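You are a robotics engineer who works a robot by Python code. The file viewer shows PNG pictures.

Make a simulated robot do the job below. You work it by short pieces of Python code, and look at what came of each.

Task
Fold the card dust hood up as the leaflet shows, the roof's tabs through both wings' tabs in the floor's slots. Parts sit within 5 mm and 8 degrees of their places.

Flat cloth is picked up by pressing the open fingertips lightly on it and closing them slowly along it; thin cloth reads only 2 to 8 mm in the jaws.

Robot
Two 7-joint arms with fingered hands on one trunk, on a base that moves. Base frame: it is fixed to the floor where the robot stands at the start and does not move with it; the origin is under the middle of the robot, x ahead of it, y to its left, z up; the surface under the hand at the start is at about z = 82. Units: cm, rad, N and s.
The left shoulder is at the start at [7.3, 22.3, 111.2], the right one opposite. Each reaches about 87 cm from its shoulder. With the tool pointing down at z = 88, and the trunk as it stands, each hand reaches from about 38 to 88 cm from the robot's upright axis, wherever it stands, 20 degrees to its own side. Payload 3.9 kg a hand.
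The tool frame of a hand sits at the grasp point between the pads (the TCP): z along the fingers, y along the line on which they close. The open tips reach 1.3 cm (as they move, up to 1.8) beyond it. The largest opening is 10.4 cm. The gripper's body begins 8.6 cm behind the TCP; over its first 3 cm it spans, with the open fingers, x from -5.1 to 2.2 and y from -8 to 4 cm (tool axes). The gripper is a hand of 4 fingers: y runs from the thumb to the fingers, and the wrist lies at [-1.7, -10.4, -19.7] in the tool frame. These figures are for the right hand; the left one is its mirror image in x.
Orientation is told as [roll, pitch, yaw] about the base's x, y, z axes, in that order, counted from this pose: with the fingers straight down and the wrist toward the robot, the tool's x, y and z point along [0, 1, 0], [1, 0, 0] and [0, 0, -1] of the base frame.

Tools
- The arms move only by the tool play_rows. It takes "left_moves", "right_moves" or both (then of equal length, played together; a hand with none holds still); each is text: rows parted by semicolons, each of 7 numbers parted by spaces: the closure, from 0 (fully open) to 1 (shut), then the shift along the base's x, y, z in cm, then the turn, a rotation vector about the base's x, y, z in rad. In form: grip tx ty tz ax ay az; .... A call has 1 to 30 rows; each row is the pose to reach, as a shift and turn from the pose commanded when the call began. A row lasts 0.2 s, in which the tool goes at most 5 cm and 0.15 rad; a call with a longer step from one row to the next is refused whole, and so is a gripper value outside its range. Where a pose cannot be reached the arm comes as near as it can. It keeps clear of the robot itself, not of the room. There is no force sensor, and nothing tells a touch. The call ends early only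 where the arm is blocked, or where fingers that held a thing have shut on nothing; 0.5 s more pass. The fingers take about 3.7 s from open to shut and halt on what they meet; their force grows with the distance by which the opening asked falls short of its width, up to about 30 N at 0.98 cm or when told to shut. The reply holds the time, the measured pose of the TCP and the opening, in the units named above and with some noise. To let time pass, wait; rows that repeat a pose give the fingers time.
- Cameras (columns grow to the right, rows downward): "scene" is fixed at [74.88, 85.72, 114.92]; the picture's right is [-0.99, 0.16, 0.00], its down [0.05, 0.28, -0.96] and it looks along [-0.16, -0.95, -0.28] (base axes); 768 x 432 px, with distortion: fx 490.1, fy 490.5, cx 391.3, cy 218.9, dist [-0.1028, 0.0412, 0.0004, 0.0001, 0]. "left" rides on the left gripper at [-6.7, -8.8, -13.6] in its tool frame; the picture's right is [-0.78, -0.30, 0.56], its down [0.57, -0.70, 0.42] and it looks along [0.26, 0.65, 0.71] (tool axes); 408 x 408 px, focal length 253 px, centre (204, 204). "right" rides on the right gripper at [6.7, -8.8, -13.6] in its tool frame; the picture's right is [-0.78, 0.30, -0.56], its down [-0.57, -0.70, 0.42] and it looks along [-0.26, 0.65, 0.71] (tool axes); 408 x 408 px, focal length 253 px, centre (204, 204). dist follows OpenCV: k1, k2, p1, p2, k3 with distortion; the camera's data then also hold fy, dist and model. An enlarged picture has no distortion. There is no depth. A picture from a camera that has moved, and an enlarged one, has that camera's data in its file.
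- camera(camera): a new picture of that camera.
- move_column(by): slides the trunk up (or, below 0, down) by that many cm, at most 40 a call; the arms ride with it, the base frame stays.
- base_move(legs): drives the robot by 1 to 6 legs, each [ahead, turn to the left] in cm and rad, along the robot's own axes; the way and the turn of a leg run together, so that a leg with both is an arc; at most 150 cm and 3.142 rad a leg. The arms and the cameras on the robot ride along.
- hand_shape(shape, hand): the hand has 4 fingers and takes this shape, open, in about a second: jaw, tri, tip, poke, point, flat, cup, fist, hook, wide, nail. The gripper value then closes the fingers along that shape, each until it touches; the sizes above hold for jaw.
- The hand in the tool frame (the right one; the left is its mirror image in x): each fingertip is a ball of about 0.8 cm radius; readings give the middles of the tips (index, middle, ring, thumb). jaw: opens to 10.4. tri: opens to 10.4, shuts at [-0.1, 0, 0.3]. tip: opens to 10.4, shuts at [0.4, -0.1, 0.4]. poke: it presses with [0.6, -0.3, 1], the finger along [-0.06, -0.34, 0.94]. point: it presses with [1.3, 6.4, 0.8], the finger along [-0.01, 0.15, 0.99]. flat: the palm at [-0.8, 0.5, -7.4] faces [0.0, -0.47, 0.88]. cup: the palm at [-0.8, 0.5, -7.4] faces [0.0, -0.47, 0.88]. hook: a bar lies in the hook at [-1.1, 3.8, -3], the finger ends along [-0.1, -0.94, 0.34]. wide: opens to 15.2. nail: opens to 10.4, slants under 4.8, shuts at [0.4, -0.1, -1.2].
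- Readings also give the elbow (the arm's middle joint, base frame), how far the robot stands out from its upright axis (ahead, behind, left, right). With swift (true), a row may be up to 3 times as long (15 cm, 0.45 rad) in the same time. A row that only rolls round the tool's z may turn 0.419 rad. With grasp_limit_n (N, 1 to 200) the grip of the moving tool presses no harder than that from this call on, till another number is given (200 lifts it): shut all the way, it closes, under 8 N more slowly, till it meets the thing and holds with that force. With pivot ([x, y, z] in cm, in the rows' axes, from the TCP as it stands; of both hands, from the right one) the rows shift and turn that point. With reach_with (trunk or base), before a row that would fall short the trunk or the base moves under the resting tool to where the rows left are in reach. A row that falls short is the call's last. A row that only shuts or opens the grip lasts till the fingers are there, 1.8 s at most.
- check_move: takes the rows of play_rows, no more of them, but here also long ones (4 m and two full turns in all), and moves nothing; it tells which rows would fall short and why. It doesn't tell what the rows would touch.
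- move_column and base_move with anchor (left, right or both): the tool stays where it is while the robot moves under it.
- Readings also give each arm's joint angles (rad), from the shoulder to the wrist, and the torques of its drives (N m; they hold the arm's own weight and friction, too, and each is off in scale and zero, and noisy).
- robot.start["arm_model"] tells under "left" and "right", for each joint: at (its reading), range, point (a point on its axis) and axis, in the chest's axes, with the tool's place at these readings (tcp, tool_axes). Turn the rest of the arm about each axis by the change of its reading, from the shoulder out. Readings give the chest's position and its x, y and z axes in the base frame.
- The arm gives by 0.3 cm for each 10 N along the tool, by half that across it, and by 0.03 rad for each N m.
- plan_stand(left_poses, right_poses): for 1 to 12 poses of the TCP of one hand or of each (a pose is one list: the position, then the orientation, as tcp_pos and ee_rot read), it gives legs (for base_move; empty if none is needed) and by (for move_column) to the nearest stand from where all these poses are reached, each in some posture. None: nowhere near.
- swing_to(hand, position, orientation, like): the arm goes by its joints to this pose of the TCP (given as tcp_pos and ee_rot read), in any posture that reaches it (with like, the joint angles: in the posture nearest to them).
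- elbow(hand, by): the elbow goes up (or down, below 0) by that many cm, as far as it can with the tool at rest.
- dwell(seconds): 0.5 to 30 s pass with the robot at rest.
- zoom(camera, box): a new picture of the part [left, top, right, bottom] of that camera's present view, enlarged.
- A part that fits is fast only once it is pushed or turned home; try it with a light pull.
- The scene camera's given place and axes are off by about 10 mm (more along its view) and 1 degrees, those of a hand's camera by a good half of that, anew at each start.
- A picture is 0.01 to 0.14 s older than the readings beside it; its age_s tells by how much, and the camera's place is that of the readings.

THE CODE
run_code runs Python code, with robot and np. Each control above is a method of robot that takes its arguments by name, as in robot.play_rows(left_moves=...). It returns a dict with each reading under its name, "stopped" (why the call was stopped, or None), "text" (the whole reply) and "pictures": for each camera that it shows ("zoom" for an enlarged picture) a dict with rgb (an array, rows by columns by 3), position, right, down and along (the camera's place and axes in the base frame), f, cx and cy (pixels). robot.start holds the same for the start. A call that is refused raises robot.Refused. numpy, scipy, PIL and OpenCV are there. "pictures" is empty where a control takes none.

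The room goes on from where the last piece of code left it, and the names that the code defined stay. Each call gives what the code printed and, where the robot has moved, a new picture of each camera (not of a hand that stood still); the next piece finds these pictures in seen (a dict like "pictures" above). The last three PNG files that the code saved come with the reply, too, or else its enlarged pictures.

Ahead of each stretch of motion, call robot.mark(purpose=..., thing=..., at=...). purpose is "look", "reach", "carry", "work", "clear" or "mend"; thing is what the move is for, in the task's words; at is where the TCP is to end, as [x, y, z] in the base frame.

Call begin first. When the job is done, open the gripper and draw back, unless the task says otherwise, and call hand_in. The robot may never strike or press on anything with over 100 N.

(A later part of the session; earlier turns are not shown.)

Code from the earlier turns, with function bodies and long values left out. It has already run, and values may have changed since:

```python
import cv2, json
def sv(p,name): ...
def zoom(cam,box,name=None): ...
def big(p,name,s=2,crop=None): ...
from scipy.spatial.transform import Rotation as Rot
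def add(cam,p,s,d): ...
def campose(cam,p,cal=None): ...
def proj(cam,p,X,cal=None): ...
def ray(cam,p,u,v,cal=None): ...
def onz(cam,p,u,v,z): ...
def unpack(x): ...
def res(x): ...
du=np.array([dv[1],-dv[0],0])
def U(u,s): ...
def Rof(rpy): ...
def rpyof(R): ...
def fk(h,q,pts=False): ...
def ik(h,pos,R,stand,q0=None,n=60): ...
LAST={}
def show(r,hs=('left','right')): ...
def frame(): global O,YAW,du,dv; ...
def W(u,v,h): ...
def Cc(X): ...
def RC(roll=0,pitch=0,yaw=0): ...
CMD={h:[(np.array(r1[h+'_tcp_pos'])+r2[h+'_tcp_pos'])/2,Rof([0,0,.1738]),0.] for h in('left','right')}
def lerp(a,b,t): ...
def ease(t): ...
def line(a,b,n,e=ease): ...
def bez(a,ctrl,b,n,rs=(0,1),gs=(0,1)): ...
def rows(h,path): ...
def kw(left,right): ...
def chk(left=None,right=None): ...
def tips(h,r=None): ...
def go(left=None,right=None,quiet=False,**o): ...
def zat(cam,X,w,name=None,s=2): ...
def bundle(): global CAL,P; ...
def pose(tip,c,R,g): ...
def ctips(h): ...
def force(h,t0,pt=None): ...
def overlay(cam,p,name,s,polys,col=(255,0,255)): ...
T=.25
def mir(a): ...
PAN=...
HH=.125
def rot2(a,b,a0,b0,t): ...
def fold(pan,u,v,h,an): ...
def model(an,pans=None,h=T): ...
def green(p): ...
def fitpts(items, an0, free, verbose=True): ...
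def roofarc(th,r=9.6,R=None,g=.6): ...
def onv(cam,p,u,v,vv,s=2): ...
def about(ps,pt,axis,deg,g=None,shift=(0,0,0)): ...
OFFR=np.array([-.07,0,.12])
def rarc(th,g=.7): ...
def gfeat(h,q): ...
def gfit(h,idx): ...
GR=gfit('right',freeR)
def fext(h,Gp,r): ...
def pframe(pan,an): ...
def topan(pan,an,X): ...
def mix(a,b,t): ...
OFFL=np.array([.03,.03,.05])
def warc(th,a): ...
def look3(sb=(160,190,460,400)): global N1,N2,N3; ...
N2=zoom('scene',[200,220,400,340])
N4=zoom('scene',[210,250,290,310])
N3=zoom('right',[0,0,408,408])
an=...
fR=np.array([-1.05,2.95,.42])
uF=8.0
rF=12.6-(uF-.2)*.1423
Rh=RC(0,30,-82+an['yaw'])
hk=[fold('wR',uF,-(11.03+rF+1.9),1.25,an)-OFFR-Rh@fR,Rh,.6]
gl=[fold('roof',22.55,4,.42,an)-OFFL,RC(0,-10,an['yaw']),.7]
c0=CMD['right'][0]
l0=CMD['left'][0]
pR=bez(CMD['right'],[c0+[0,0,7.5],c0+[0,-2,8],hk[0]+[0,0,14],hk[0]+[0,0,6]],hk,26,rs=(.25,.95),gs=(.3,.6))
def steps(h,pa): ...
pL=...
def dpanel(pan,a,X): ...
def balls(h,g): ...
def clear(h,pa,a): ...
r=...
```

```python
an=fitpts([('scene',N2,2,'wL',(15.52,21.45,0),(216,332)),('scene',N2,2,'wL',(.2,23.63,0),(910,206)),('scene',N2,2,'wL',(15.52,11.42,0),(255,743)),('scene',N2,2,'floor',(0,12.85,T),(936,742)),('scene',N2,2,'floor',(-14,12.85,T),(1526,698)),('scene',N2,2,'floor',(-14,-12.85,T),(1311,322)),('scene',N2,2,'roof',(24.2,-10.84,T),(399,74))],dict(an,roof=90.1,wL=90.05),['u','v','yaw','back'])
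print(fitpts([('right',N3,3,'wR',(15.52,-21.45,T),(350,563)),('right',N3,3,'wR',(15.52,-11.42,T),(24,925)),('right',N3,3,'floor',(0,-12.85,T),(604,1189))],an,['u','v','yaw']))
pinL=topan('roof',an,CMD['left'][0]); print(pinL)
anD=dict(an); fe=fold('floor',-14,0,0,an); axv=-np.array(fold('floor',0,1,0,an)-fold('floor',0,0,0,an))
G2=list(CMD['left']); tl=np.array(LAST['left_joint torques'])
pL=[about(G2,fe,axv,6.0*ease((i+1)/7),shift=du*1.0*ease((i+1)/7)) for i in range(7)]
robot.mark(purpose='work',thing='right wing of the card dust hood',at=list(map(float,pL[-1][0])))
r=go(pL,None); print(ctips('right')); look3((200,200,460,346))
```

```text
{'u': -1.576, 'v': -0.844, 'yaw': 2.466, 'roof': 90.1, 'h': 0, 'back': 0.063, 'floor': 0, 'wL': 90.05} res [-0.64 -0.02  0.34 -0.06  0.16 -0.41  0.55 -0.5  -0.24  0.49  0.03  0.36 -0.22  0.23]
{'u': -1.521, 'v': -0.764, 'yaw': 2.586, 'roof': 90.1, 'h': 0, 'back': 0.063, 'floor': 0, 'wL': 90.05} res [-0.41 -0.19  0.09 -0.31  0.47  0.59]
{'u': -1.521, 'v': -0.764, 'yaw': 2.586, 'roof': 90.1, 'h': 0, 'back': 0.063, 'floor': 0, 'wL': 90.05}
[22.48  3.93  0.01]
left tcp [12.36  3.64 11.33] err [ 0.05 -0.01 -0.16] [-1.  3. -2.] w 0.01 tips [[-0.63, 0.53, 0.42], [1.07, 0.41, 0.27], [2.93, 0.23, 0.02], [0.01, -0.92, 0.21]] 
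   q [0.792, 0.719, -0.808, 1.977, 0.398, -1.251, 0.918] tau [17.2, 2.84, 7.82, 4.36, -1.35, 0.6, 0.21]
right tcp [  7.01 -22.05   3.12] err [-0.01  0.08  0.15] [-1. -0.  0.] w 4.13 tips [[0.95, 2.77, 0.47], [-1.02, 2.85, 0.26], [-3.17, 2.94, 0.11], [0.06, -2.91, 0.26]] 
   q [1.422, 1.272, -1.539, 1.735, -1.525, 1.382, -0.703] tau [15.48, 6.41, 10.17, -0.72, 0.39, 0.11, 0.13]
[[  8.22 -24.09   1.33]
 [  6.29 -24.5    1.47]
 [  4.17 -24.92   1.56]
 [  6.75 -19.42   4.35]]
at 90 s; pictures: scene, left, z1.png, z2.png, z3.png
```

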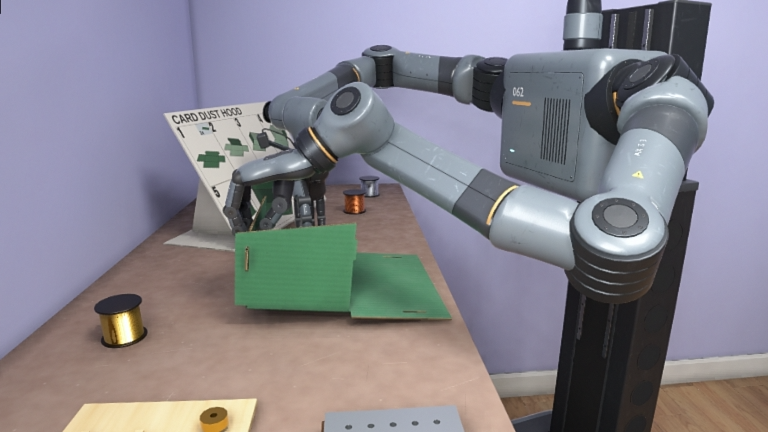

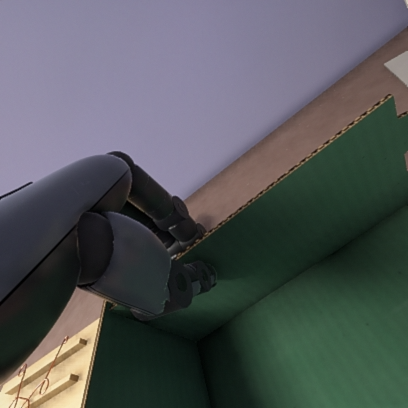

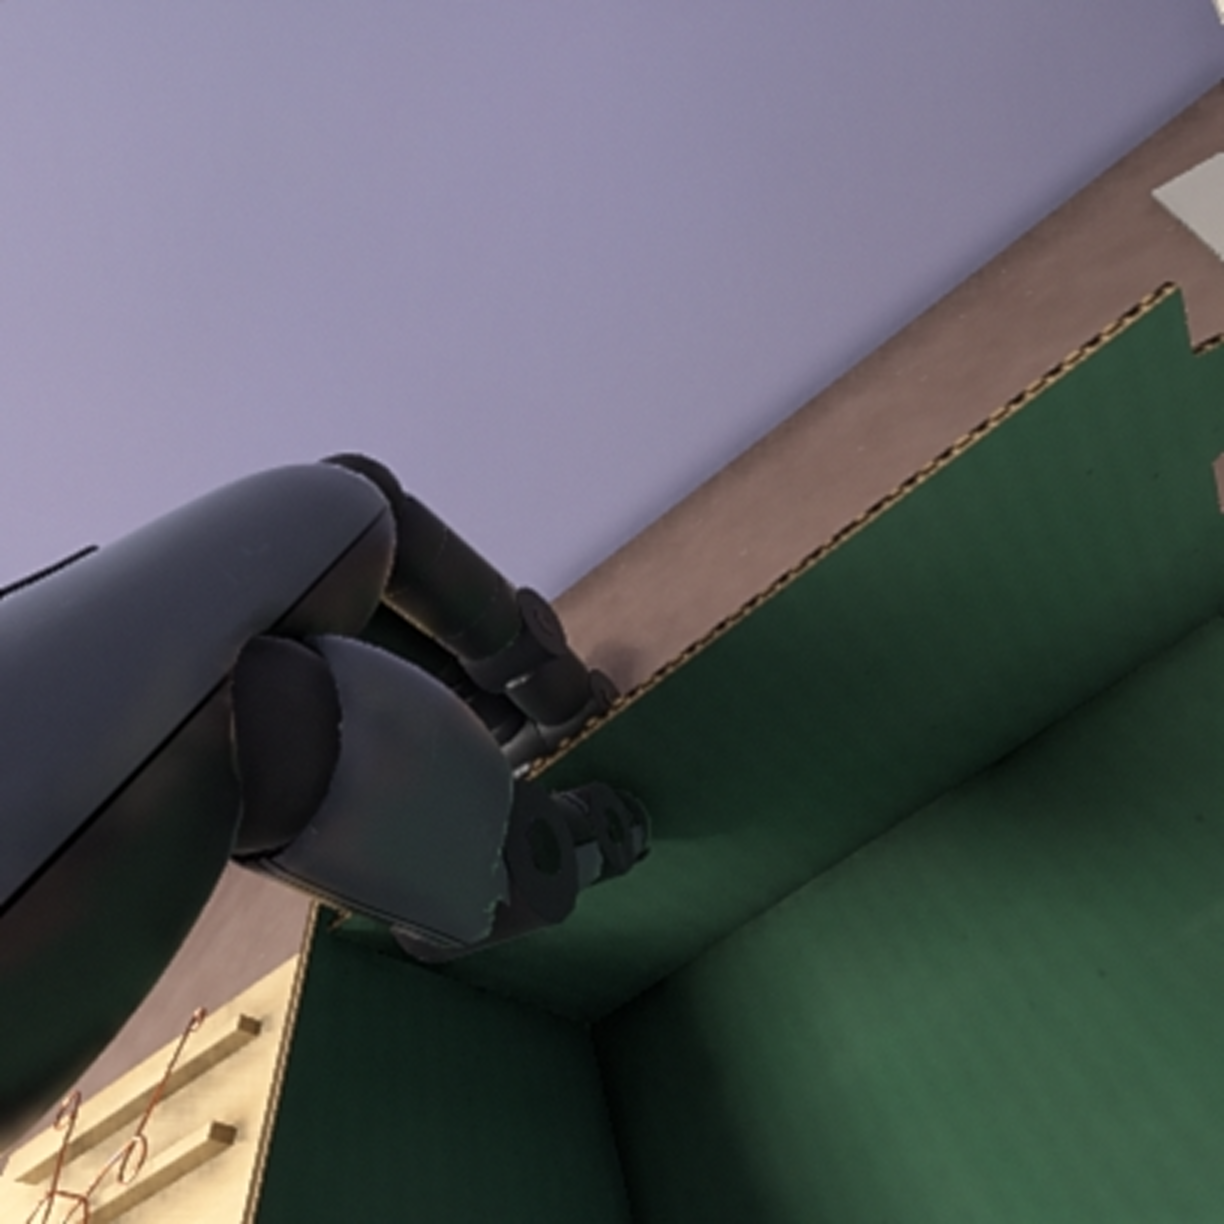

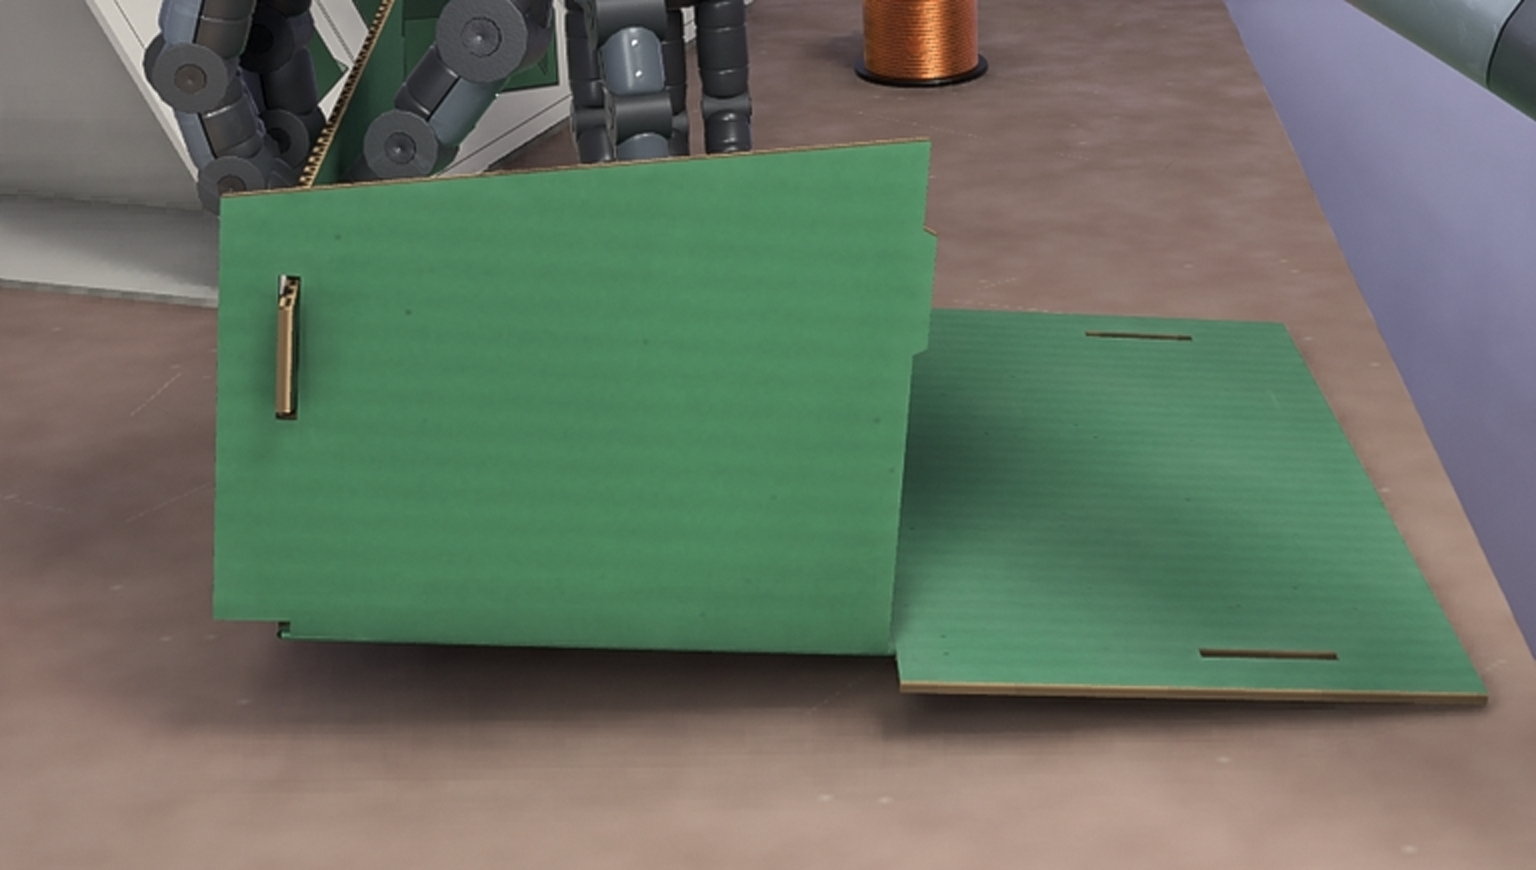

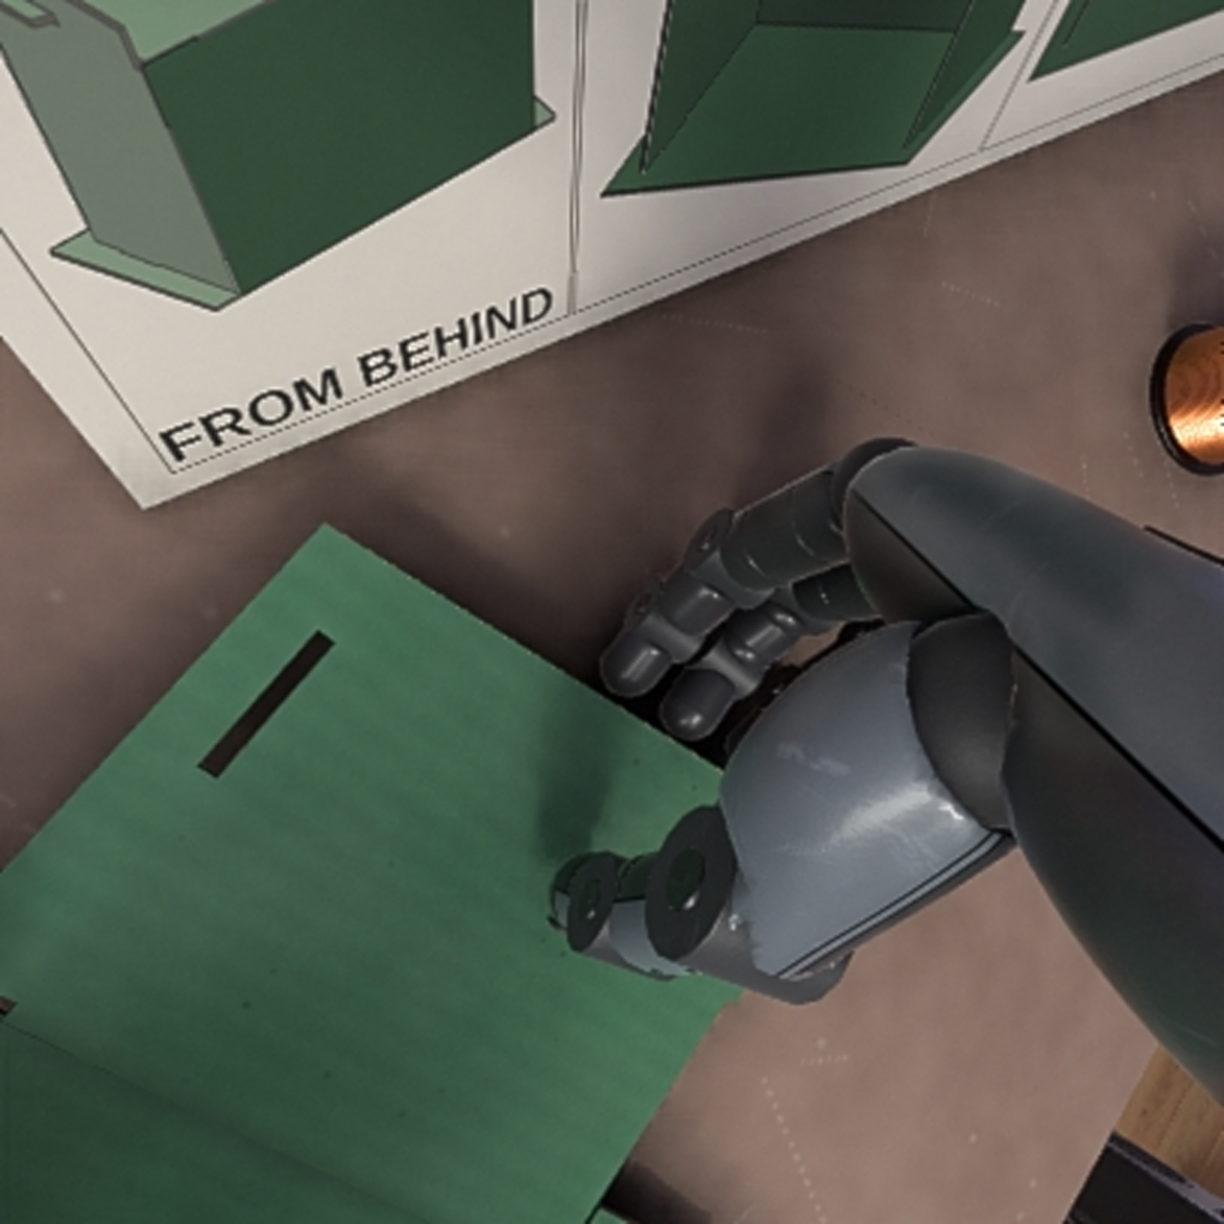

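```python
anU=fitpts([('scene',N2,2,'wL',(15.52,21.45,0),(220,197)),('scene',N2,2,'wL',(.2,23.63,0),(931,141)),('scene',N2,2,'wL',(15.52,11.42,0),(213,619)),('scene',N2,2,'floor',(0,12.85,T),(900,683)),('scene',N2,2,'floor',(-14,12.85,T),(1488,694)),('scene',N2,2,'floor',(-14,-12.85,T),(1282,322)),('right',N3,3,'wR',(15.52,-21.45,T),(326,522)),('right',N3,3,'wR',(13.81,-16.32,T),(216,778)),('right',N3,3,'floor',(0,-12.85,T),(600,1209))],dict(an,h=1.4,back=6,floor=-6),['u','v','yaw','back','floor','h','wR'])
print([topan('wR',anU,t) for t in tips('right')])
anD=dict(anU,h=0,back=0,floor=0,u=anU['u']+.06,wR=0)
fR=np.array([-1.02,2.85,.36]); uF=6.6; rF=12.6-(uF-.2)*.1423
def warcR(th,a,g=.6):
    d=np.interp(th,[0,10,20,30,45,60,76,90,100],[.15,0,-.2,-.45,-.9,-1.35,-1.75,-2.0,-2.0]); n=np.interp(th,[0,10,25],[-.85,-.93,-.98])
    R=RC(0,np.interp(th,[0,76],[30,27]),np.interp(th,[0,15,65],[-80.5,-81,-90+a['yaw']]))
    return [fold('wR',uF,-(11.03+rF+d),HH+n,dict(a,wR=th))-OFFR-R@fR,R,g]
pR=line(CMD['right'],warcR(0,anU),4,lambda t:t); pL=[list(CMD['left'])]*4
for i,th in enumerate([1.5,4,8,13,18,24]):
    t=ease((i+1)/6); pR.append(warcR(th,mix(anU,anD,t))); pL.append(about(G2,fe,axv,6*(1-t),shift=du*1.0-np.array([0,0,.3*t])))
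for th in (31,38,45,52,59,66,71,75,77): pR.append(warcR(th,anD))
print(np.array([Cc(p+R@fR) for p,R,g in pR]))
robot.mark(purpose='work',thing='right wing of the card dust hood',at=list(map(float,pR[-1][0])))
c=robot.check_move(**kw(pL,pR)); print(c['text'])
assert min(Cc(p+R@fR)[2] for p,R,g in pR)>1.02
if c['text'].startswith('every row'):
    r=go(pL,pR); print(ctips('right'),fext('right',GR,r),force('left',tl)); look3((200,200,460,346))
```

```text
{'u': -0.707, 'v': -0.913, 'yaw': 2.701, 'roof': 90.1, 'h': 1.488, 'back': 6.153, 'floor': -5.769, 'wL': 90.05, 'wR': -1.52} res [-0.2   0.15  0.45  0.62 -0.65  0.08  0.24  0.07  0.08  0.62 -0.78 -0.9  -0.39 -0.5   0.17  0.03  1.98  0.72]
[array([  7.75, -23.59,  -0.66]), array([  5.83, -23.91,  -0.3 ]), array([  3.72, -24.21,   0.02]), array([  6.83, -18.78,   2.35])]
[[  6.49 -24.26   1.26]
 [  6.69 -23.98   1.29]
 [  6.89 -23.71   1.32]
 [  7.09 -23.44   1.36]
 [  7.06 -23.44   1.5 ]
 [  7.03 -23.41   1.59]
 [  7.01 -23.34   1.83]
 [  7.02 -23.15   2.25]
 [  7.04 -22.86   2.8 ]
 [  7.04 -22.4    3.75]
 [  7.01 -21.72   4.94]
 [  6.97 -20.88   6.  ]
 [  6.93 -19.93   6.94]
 [  6.88 -18.89   7.74]
 [  6.83 -17.79   8.39]
 [  6.77 -16.65   8.91]
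 [  6.73 -15.81   9.2 ]
 [  6.7  -15.14   9.38]
 [  6.69 -14.8    9.45]]
every row is in reach
left fingertips at the last pose, as now bent (base frame): [[85.0, 16.4, 90.0], [85.0, 18.2, 90.0], [85.0, 20.1, 90.3], [83.6, 17.2, 89.9]]
right fingertips at the last pose, as now bent (base frame): [[78.2, -0.8, 91.5], [76.2, -0.8, 91.6], [74.1, -0.9, 91.7], [77.5, 4.2, 94.1]]
left tcp [13.4   3.81  8.59] err [0.04 0.12 0.3 ] [-1. -6. -5.] w 0.01 tips [[-0.66, 0.44, 0.43], [1.09, 0.29, 0.44], [2.93, 0.23, 0.02], [0.03, -0.98, 0.2]] 
   q [0.822, 0.679, -0.829, 1.871, 0.475, -1.251, 0.871] tau [15.24, 3.19, 6.26, 4.23, -0.84, 0.52, 0.25]
right tcp [  7.34 -12.43  11.12] err [-0.25 -0.06  0.05] [1. 2. 1.] w 4.03 tips [[0.95, 2.77, 0.47], [-1.05, 2.89, 0.46], [-3.17, 2.94, 0.11], [-0.04, -2.87, 0.31]] 
   q [1.595, 0.993, -1.468, 1.541, -1.442, 1.616, -0.518] tau [17.7, 5.89, 11.14, -1.95, 0.45, -0.11, 0.02]
[[  8.4  -14.64   9.44]
 [  6.41 -14.85   9.4 ]
 [  4.3  -15.15   9.69]
 [  7.18  -9.74  12.15]] (array([-0.63, -0.45,  0.66, -0.35,  0.23,  0.03, -0.02]), array([-0.81,  0.41, -0.08])) [ 1.11 -0.77 -3.96]
at 94 s; pictures: scene, right, left, z1.png, z2.png, z3.png
```

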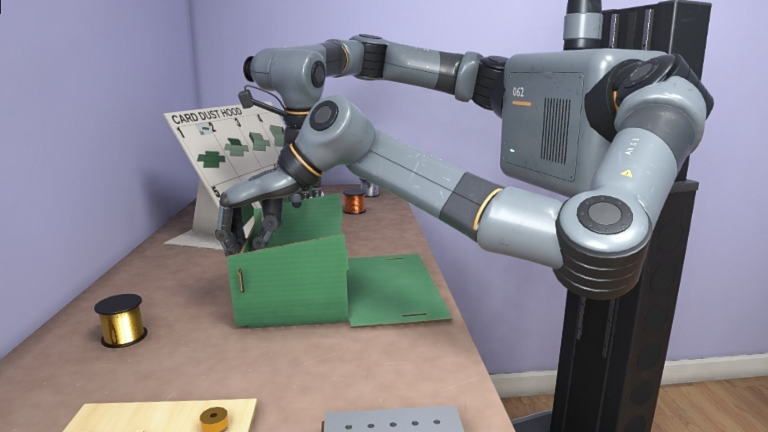

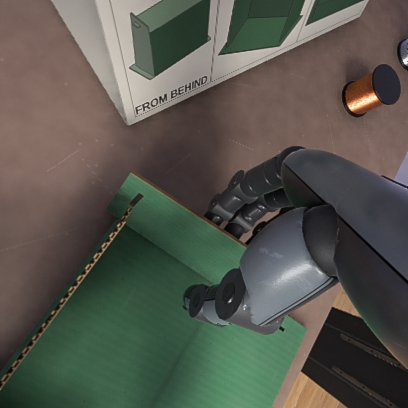

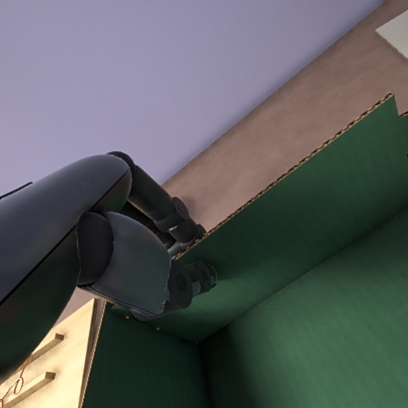

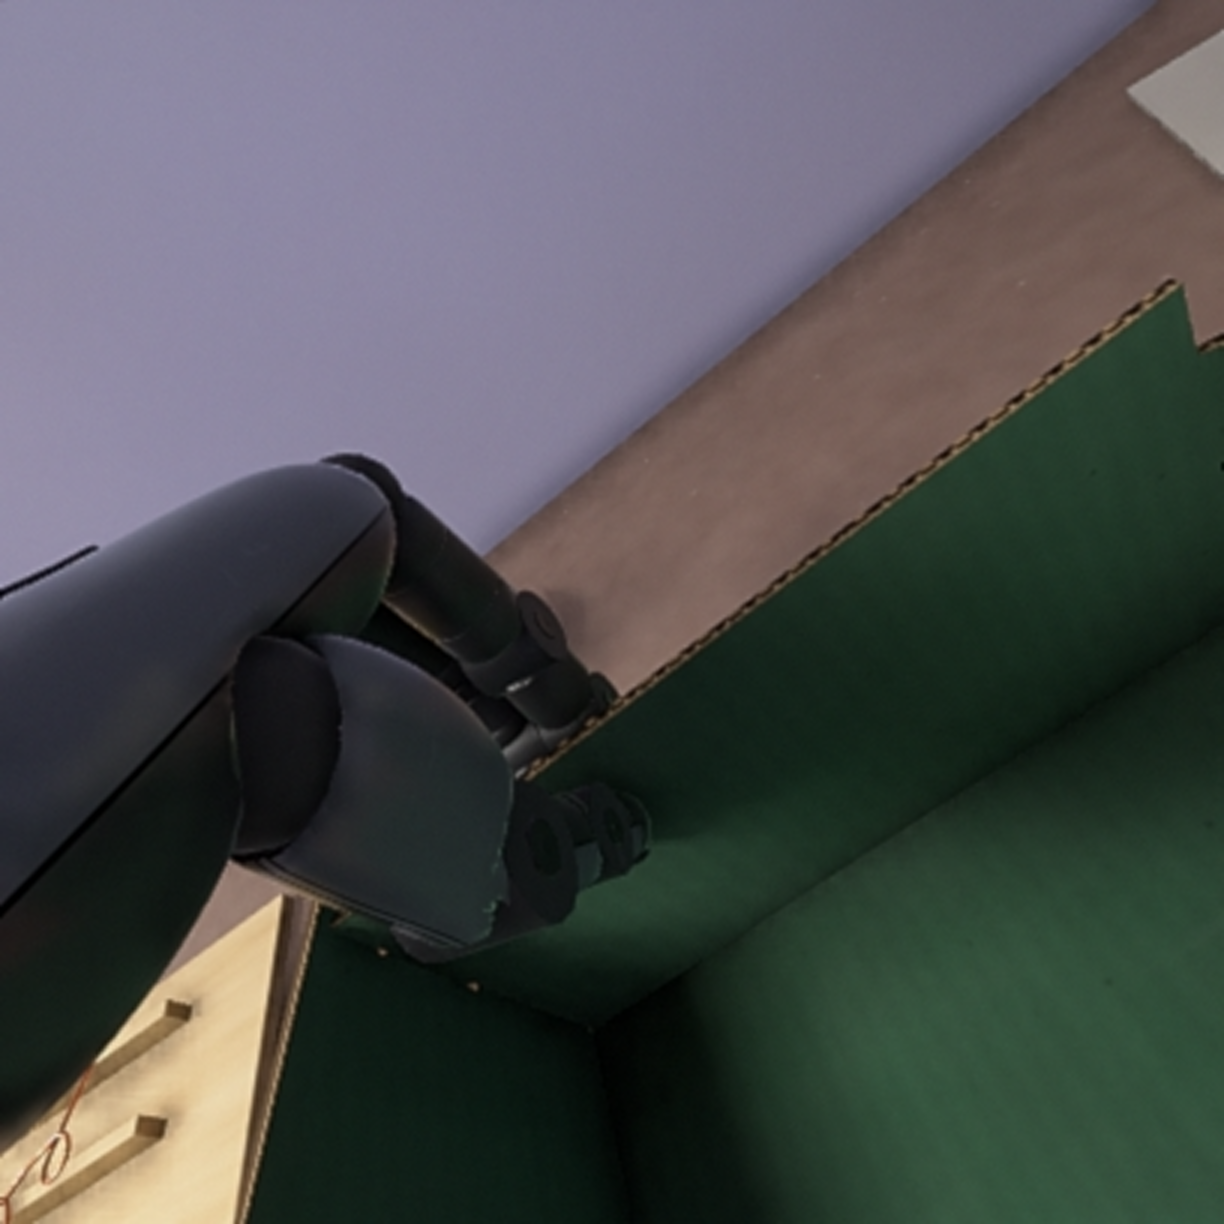

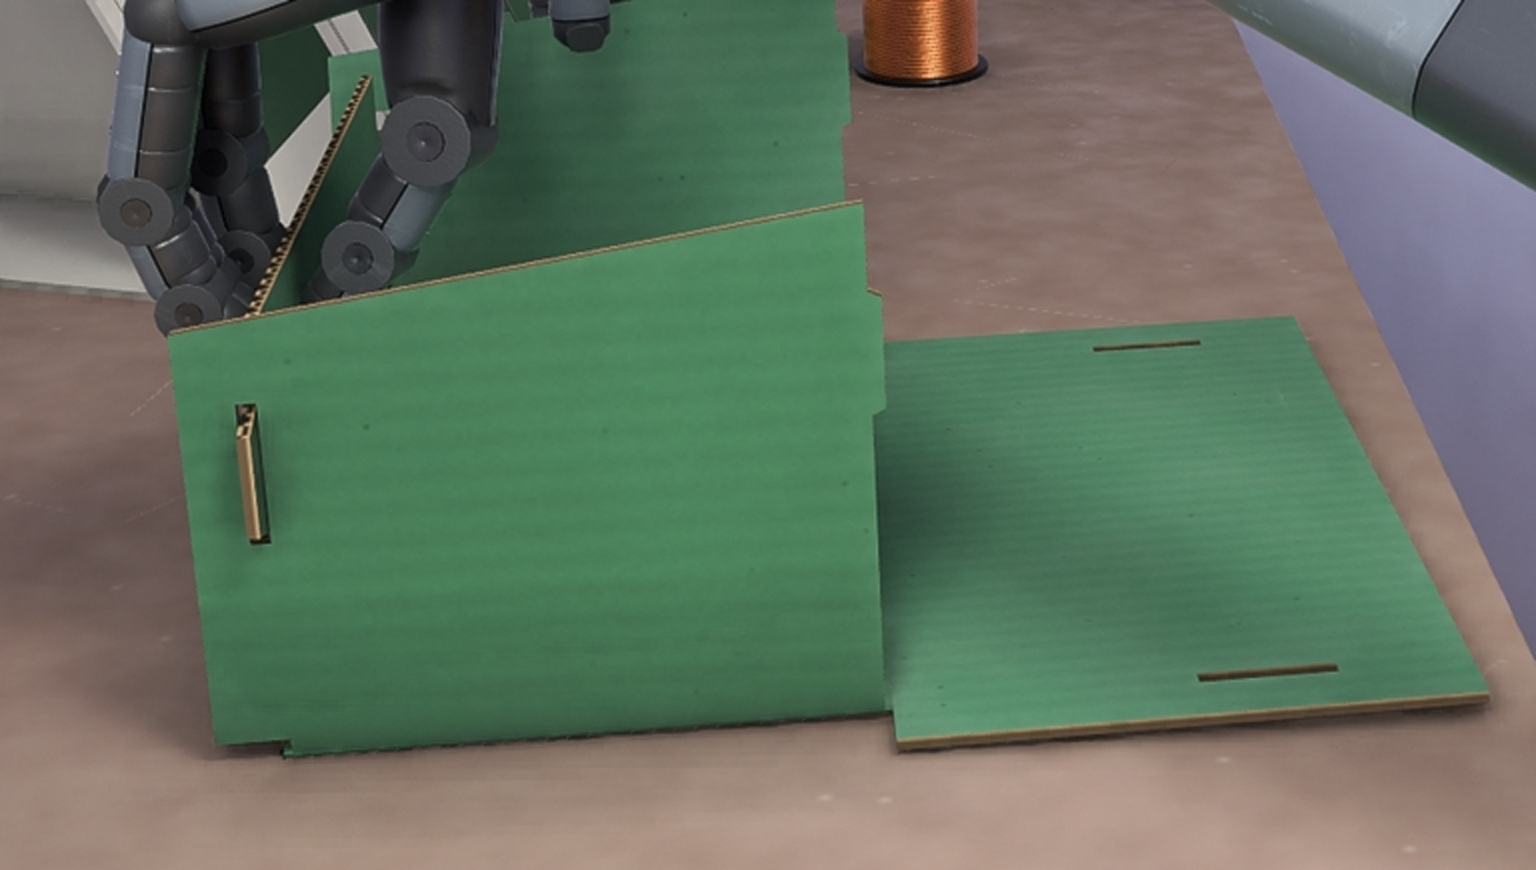

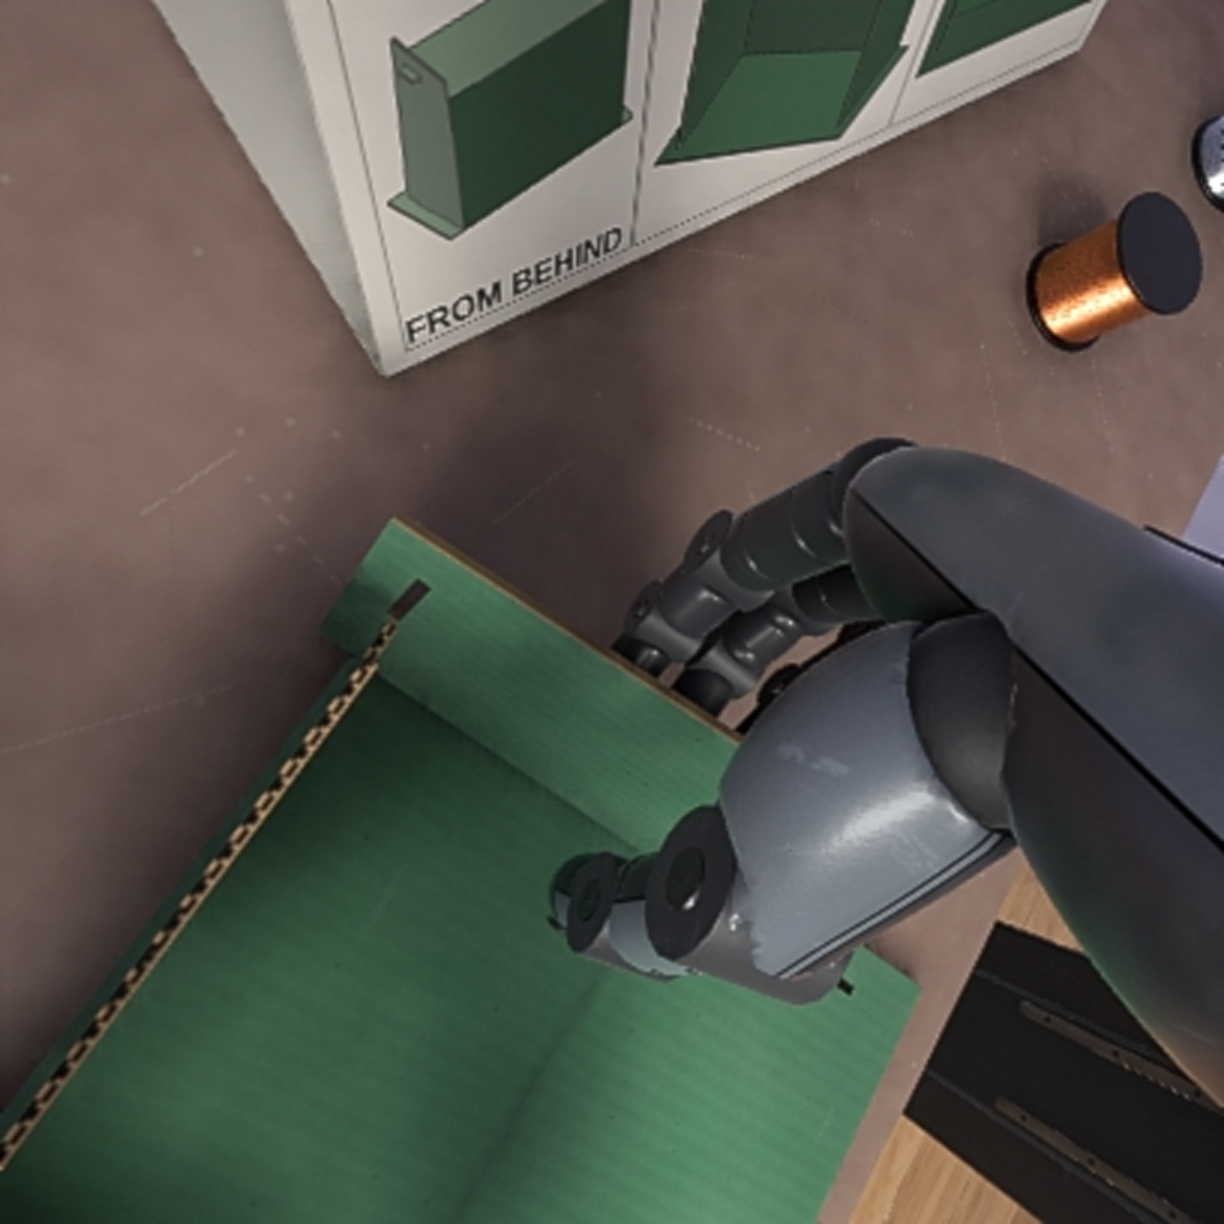

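```python
N5=zoom('right',[100,165,168,233]); big(N5,'z1.png',3)
an=fitpts([('scene',N2,2,'wL',(15.52,21.45,0),(167,336)),('scene',N2,2,'wL',(.2,23.63,0),(862,204)),('scene',N2,2,'wL',(15.52,11.42,0),(215,745)),('scene',N2,2,'floor',(0,12.85,T),(896,739)),('scene',N2,2,'floor',(-14,12.85,T),(1490,691)),('scene',N2,2,'floor',(-14,-12.85,T),(1293,316)),('scene',N2,2,'wR',(15.52,-21.45,T),(328,57)),('right',N3,3,'wR',(15.52,-21.45,T),(391,519)),('right',N3,3,'wR',(15.52,-11.42,T),(318,633))],dict(anD,wR=76),['u','v','yaw','back','floor','h','wR'])
```

```text
{'u': -0.814, 'v': -0.613, 'yaw': 1.754, 'roof': 90.1, 'h': 0.182, 'back': -0.666, 'floor': 1.096, 'wL': 90.05, 'wR': 76.027} res [-0.66 -0.4   0.53 -0.4  -0.39  0.38  0.49  1.    0.89  0.51  0.84 -0.68 -0.27 -0.35 -0.61 -0.46  0.32 -2.44]
at 94 s; pictures: z1.png
```

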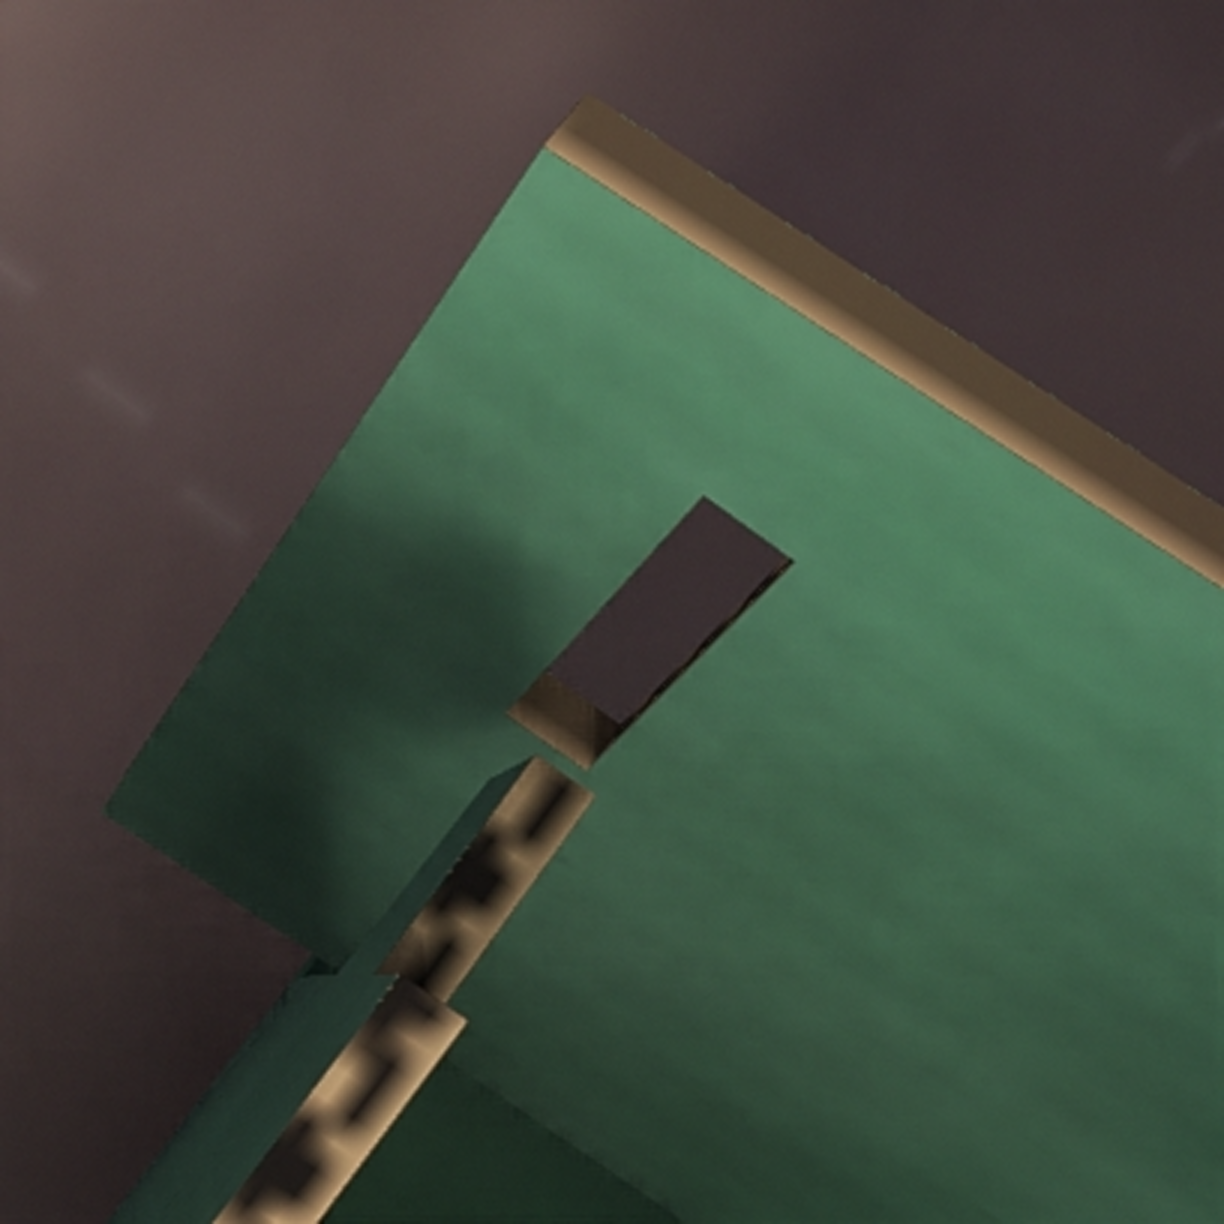

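```python
pR=[warcR(th,anD) for th in (78.5,80.5,82.5,84.5,86.5,88.5)]
robot.mark(purpose='work',thing="right wing onto the roof's tab",at=list(map(float,warcR(92,anD)[0])))
chk(None,pR+[warcR(96,anD)])
r=go(None,pR); print(fext('right',GR,r),force('left',tl))
N5=zoom('right',[100,165,168,233]); big(N5,'z1.png',2)
```

```text
every row is in reach
right fingertips at the last pose, as now bent (base frame): [[78.3, 2.4, 91.8], [76.3, 2.4, 91.7], [74.2, 2.3, 92.0], [77.5, 7.5, 94.4]]
left tcp [13.39  3.82  8.58] err [0.03 0.12 0.29] [-1. -6. -3.] w 0.01 tips [[-0.66, 0.44, 0.43], [1.07, 0.4, 0.3], [2.93, 0.23, 0.02], [0.03, -0.98, 0.2]] 
   q [0.82, 0.679, -0.829, 1.871, 0.475, -1.251, 0.871] tau [15.6, 3.07, 6.43, 4.0, -0.92, 0.5, 0.23]
right tcp [  7.46 -10.54  11.51] err [-0.04 -0.11  0.2 ] [1. 2. 1.] w 4.21 tips [[0.95, 2.77, 0.47], [-1.05, 2.89, 0.46], [-3.17, 2.94, 0.11], [-0.04, -2.87, 0.31]] 
   q [1.607, 0.935, -1.463, 1.499, -1.436, 1.627, -0.501] tau [18.19, 5.96, 10.85, -0.84, 0.62, 0.02, 0.02]
(array([-0.51, -0.5 ,  0.4 ,  0.76,  0.4 ,  0.15, -0.01]), array([-1.8 ,  0.12,  0.05])) [ 1.39 -0.51 -3.79]
at 96 s; pictures: scene, right, z1.png
```

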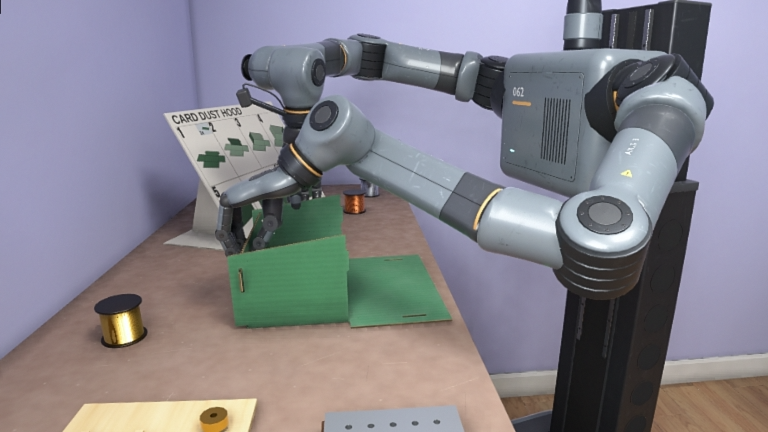

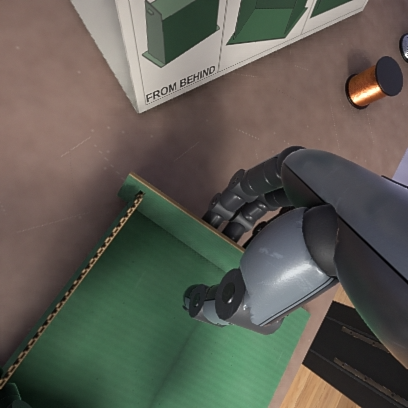

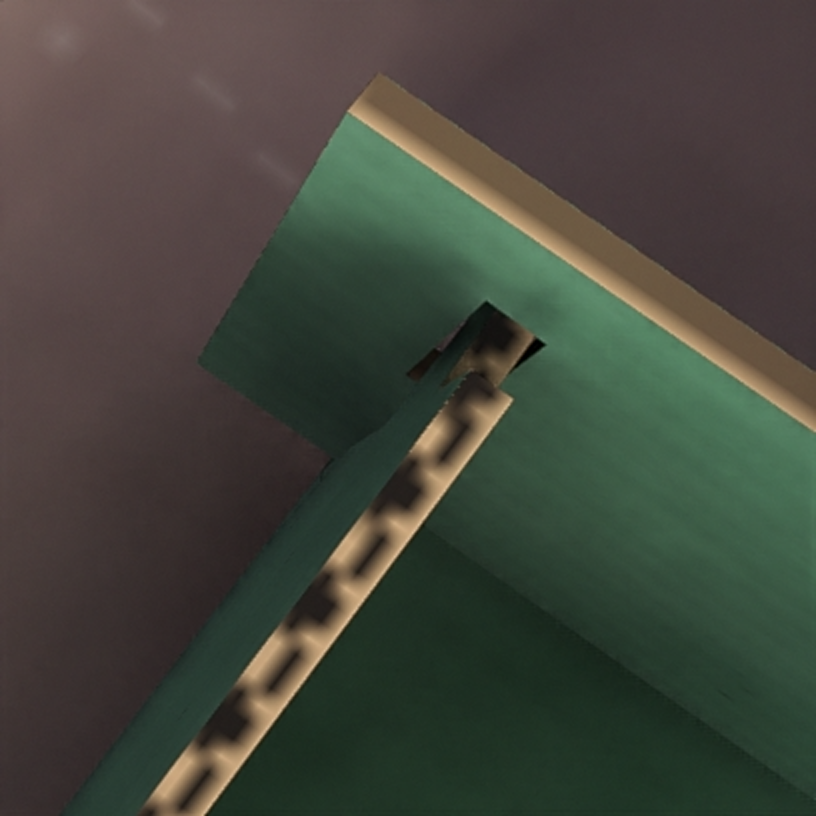

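```python
def wpush(th,u,rho):
    R=RC(0,27,-90+an['yaw']); return [fold('wR',u,-(11.03+rho),HH-.98,dict(anD,wR=th))-OFFR-R@fR,R,.6]
pR=[wpush(88.5+1.5*t,6.6+3.6*t,9.7-.8*t) for t in [ease((i+1)/6) for i in range(6)]]+[wpush(th,10.2,8.9) for th in (91.3,92.6,94,95.3)]
r=go(None,pR); print(fext('right',GR,r),force('left',tl))
N5=zat('right',fold('roof',23,-11,0,an),68,'z1.png',2); N2=zoom('scene',[200,180,460,346]); big(N2,'z2.png')
```

```text
left tcp [13.42  3.9   8.59] err [0.06 0.21 0.3 ] [ 2. -9. -2.] w 0.01 tips [[-0.66, 0.44, 0.43], [1.07, 0.4, 0.3], [2.93, 0.23, 0.02], [0.03, -0.98, 0.2]] 
   q [0.82, 0.681, -0.827, 1.869, 0.473, -1.251, 0.871] tau [15.5, 1.91, 5.83, 5.74, -0.32, 0.91, 0.4]
right tcp [11.03 -9.5  10.54] err [-0.06 -0.31 -0.03] [-3.  5.  1.] w 4.18 tips [[0.93, 3.04, 0.39], [-1.1, 2.92, 0.57], [-3.19, 2.95, -0.01], [-0.04, -2.87, 0.31]] 
   q [1.602, 0.841, -1.475, 1.312, -1.452, 1.627, -0.578] tau [20.44, 3.77, 11.81, -0.5, 0.93, -0.89, 0.02]
(array([ 0.54, -3.09,  1.68,  1.09,  0.7 , -0.75, -0.02]), array([-0.96,  4.95, -0.43])) [-0.69 -3.73 -3.38]
at 99 s; pictures: scene, right, z1.png, z2.png
```

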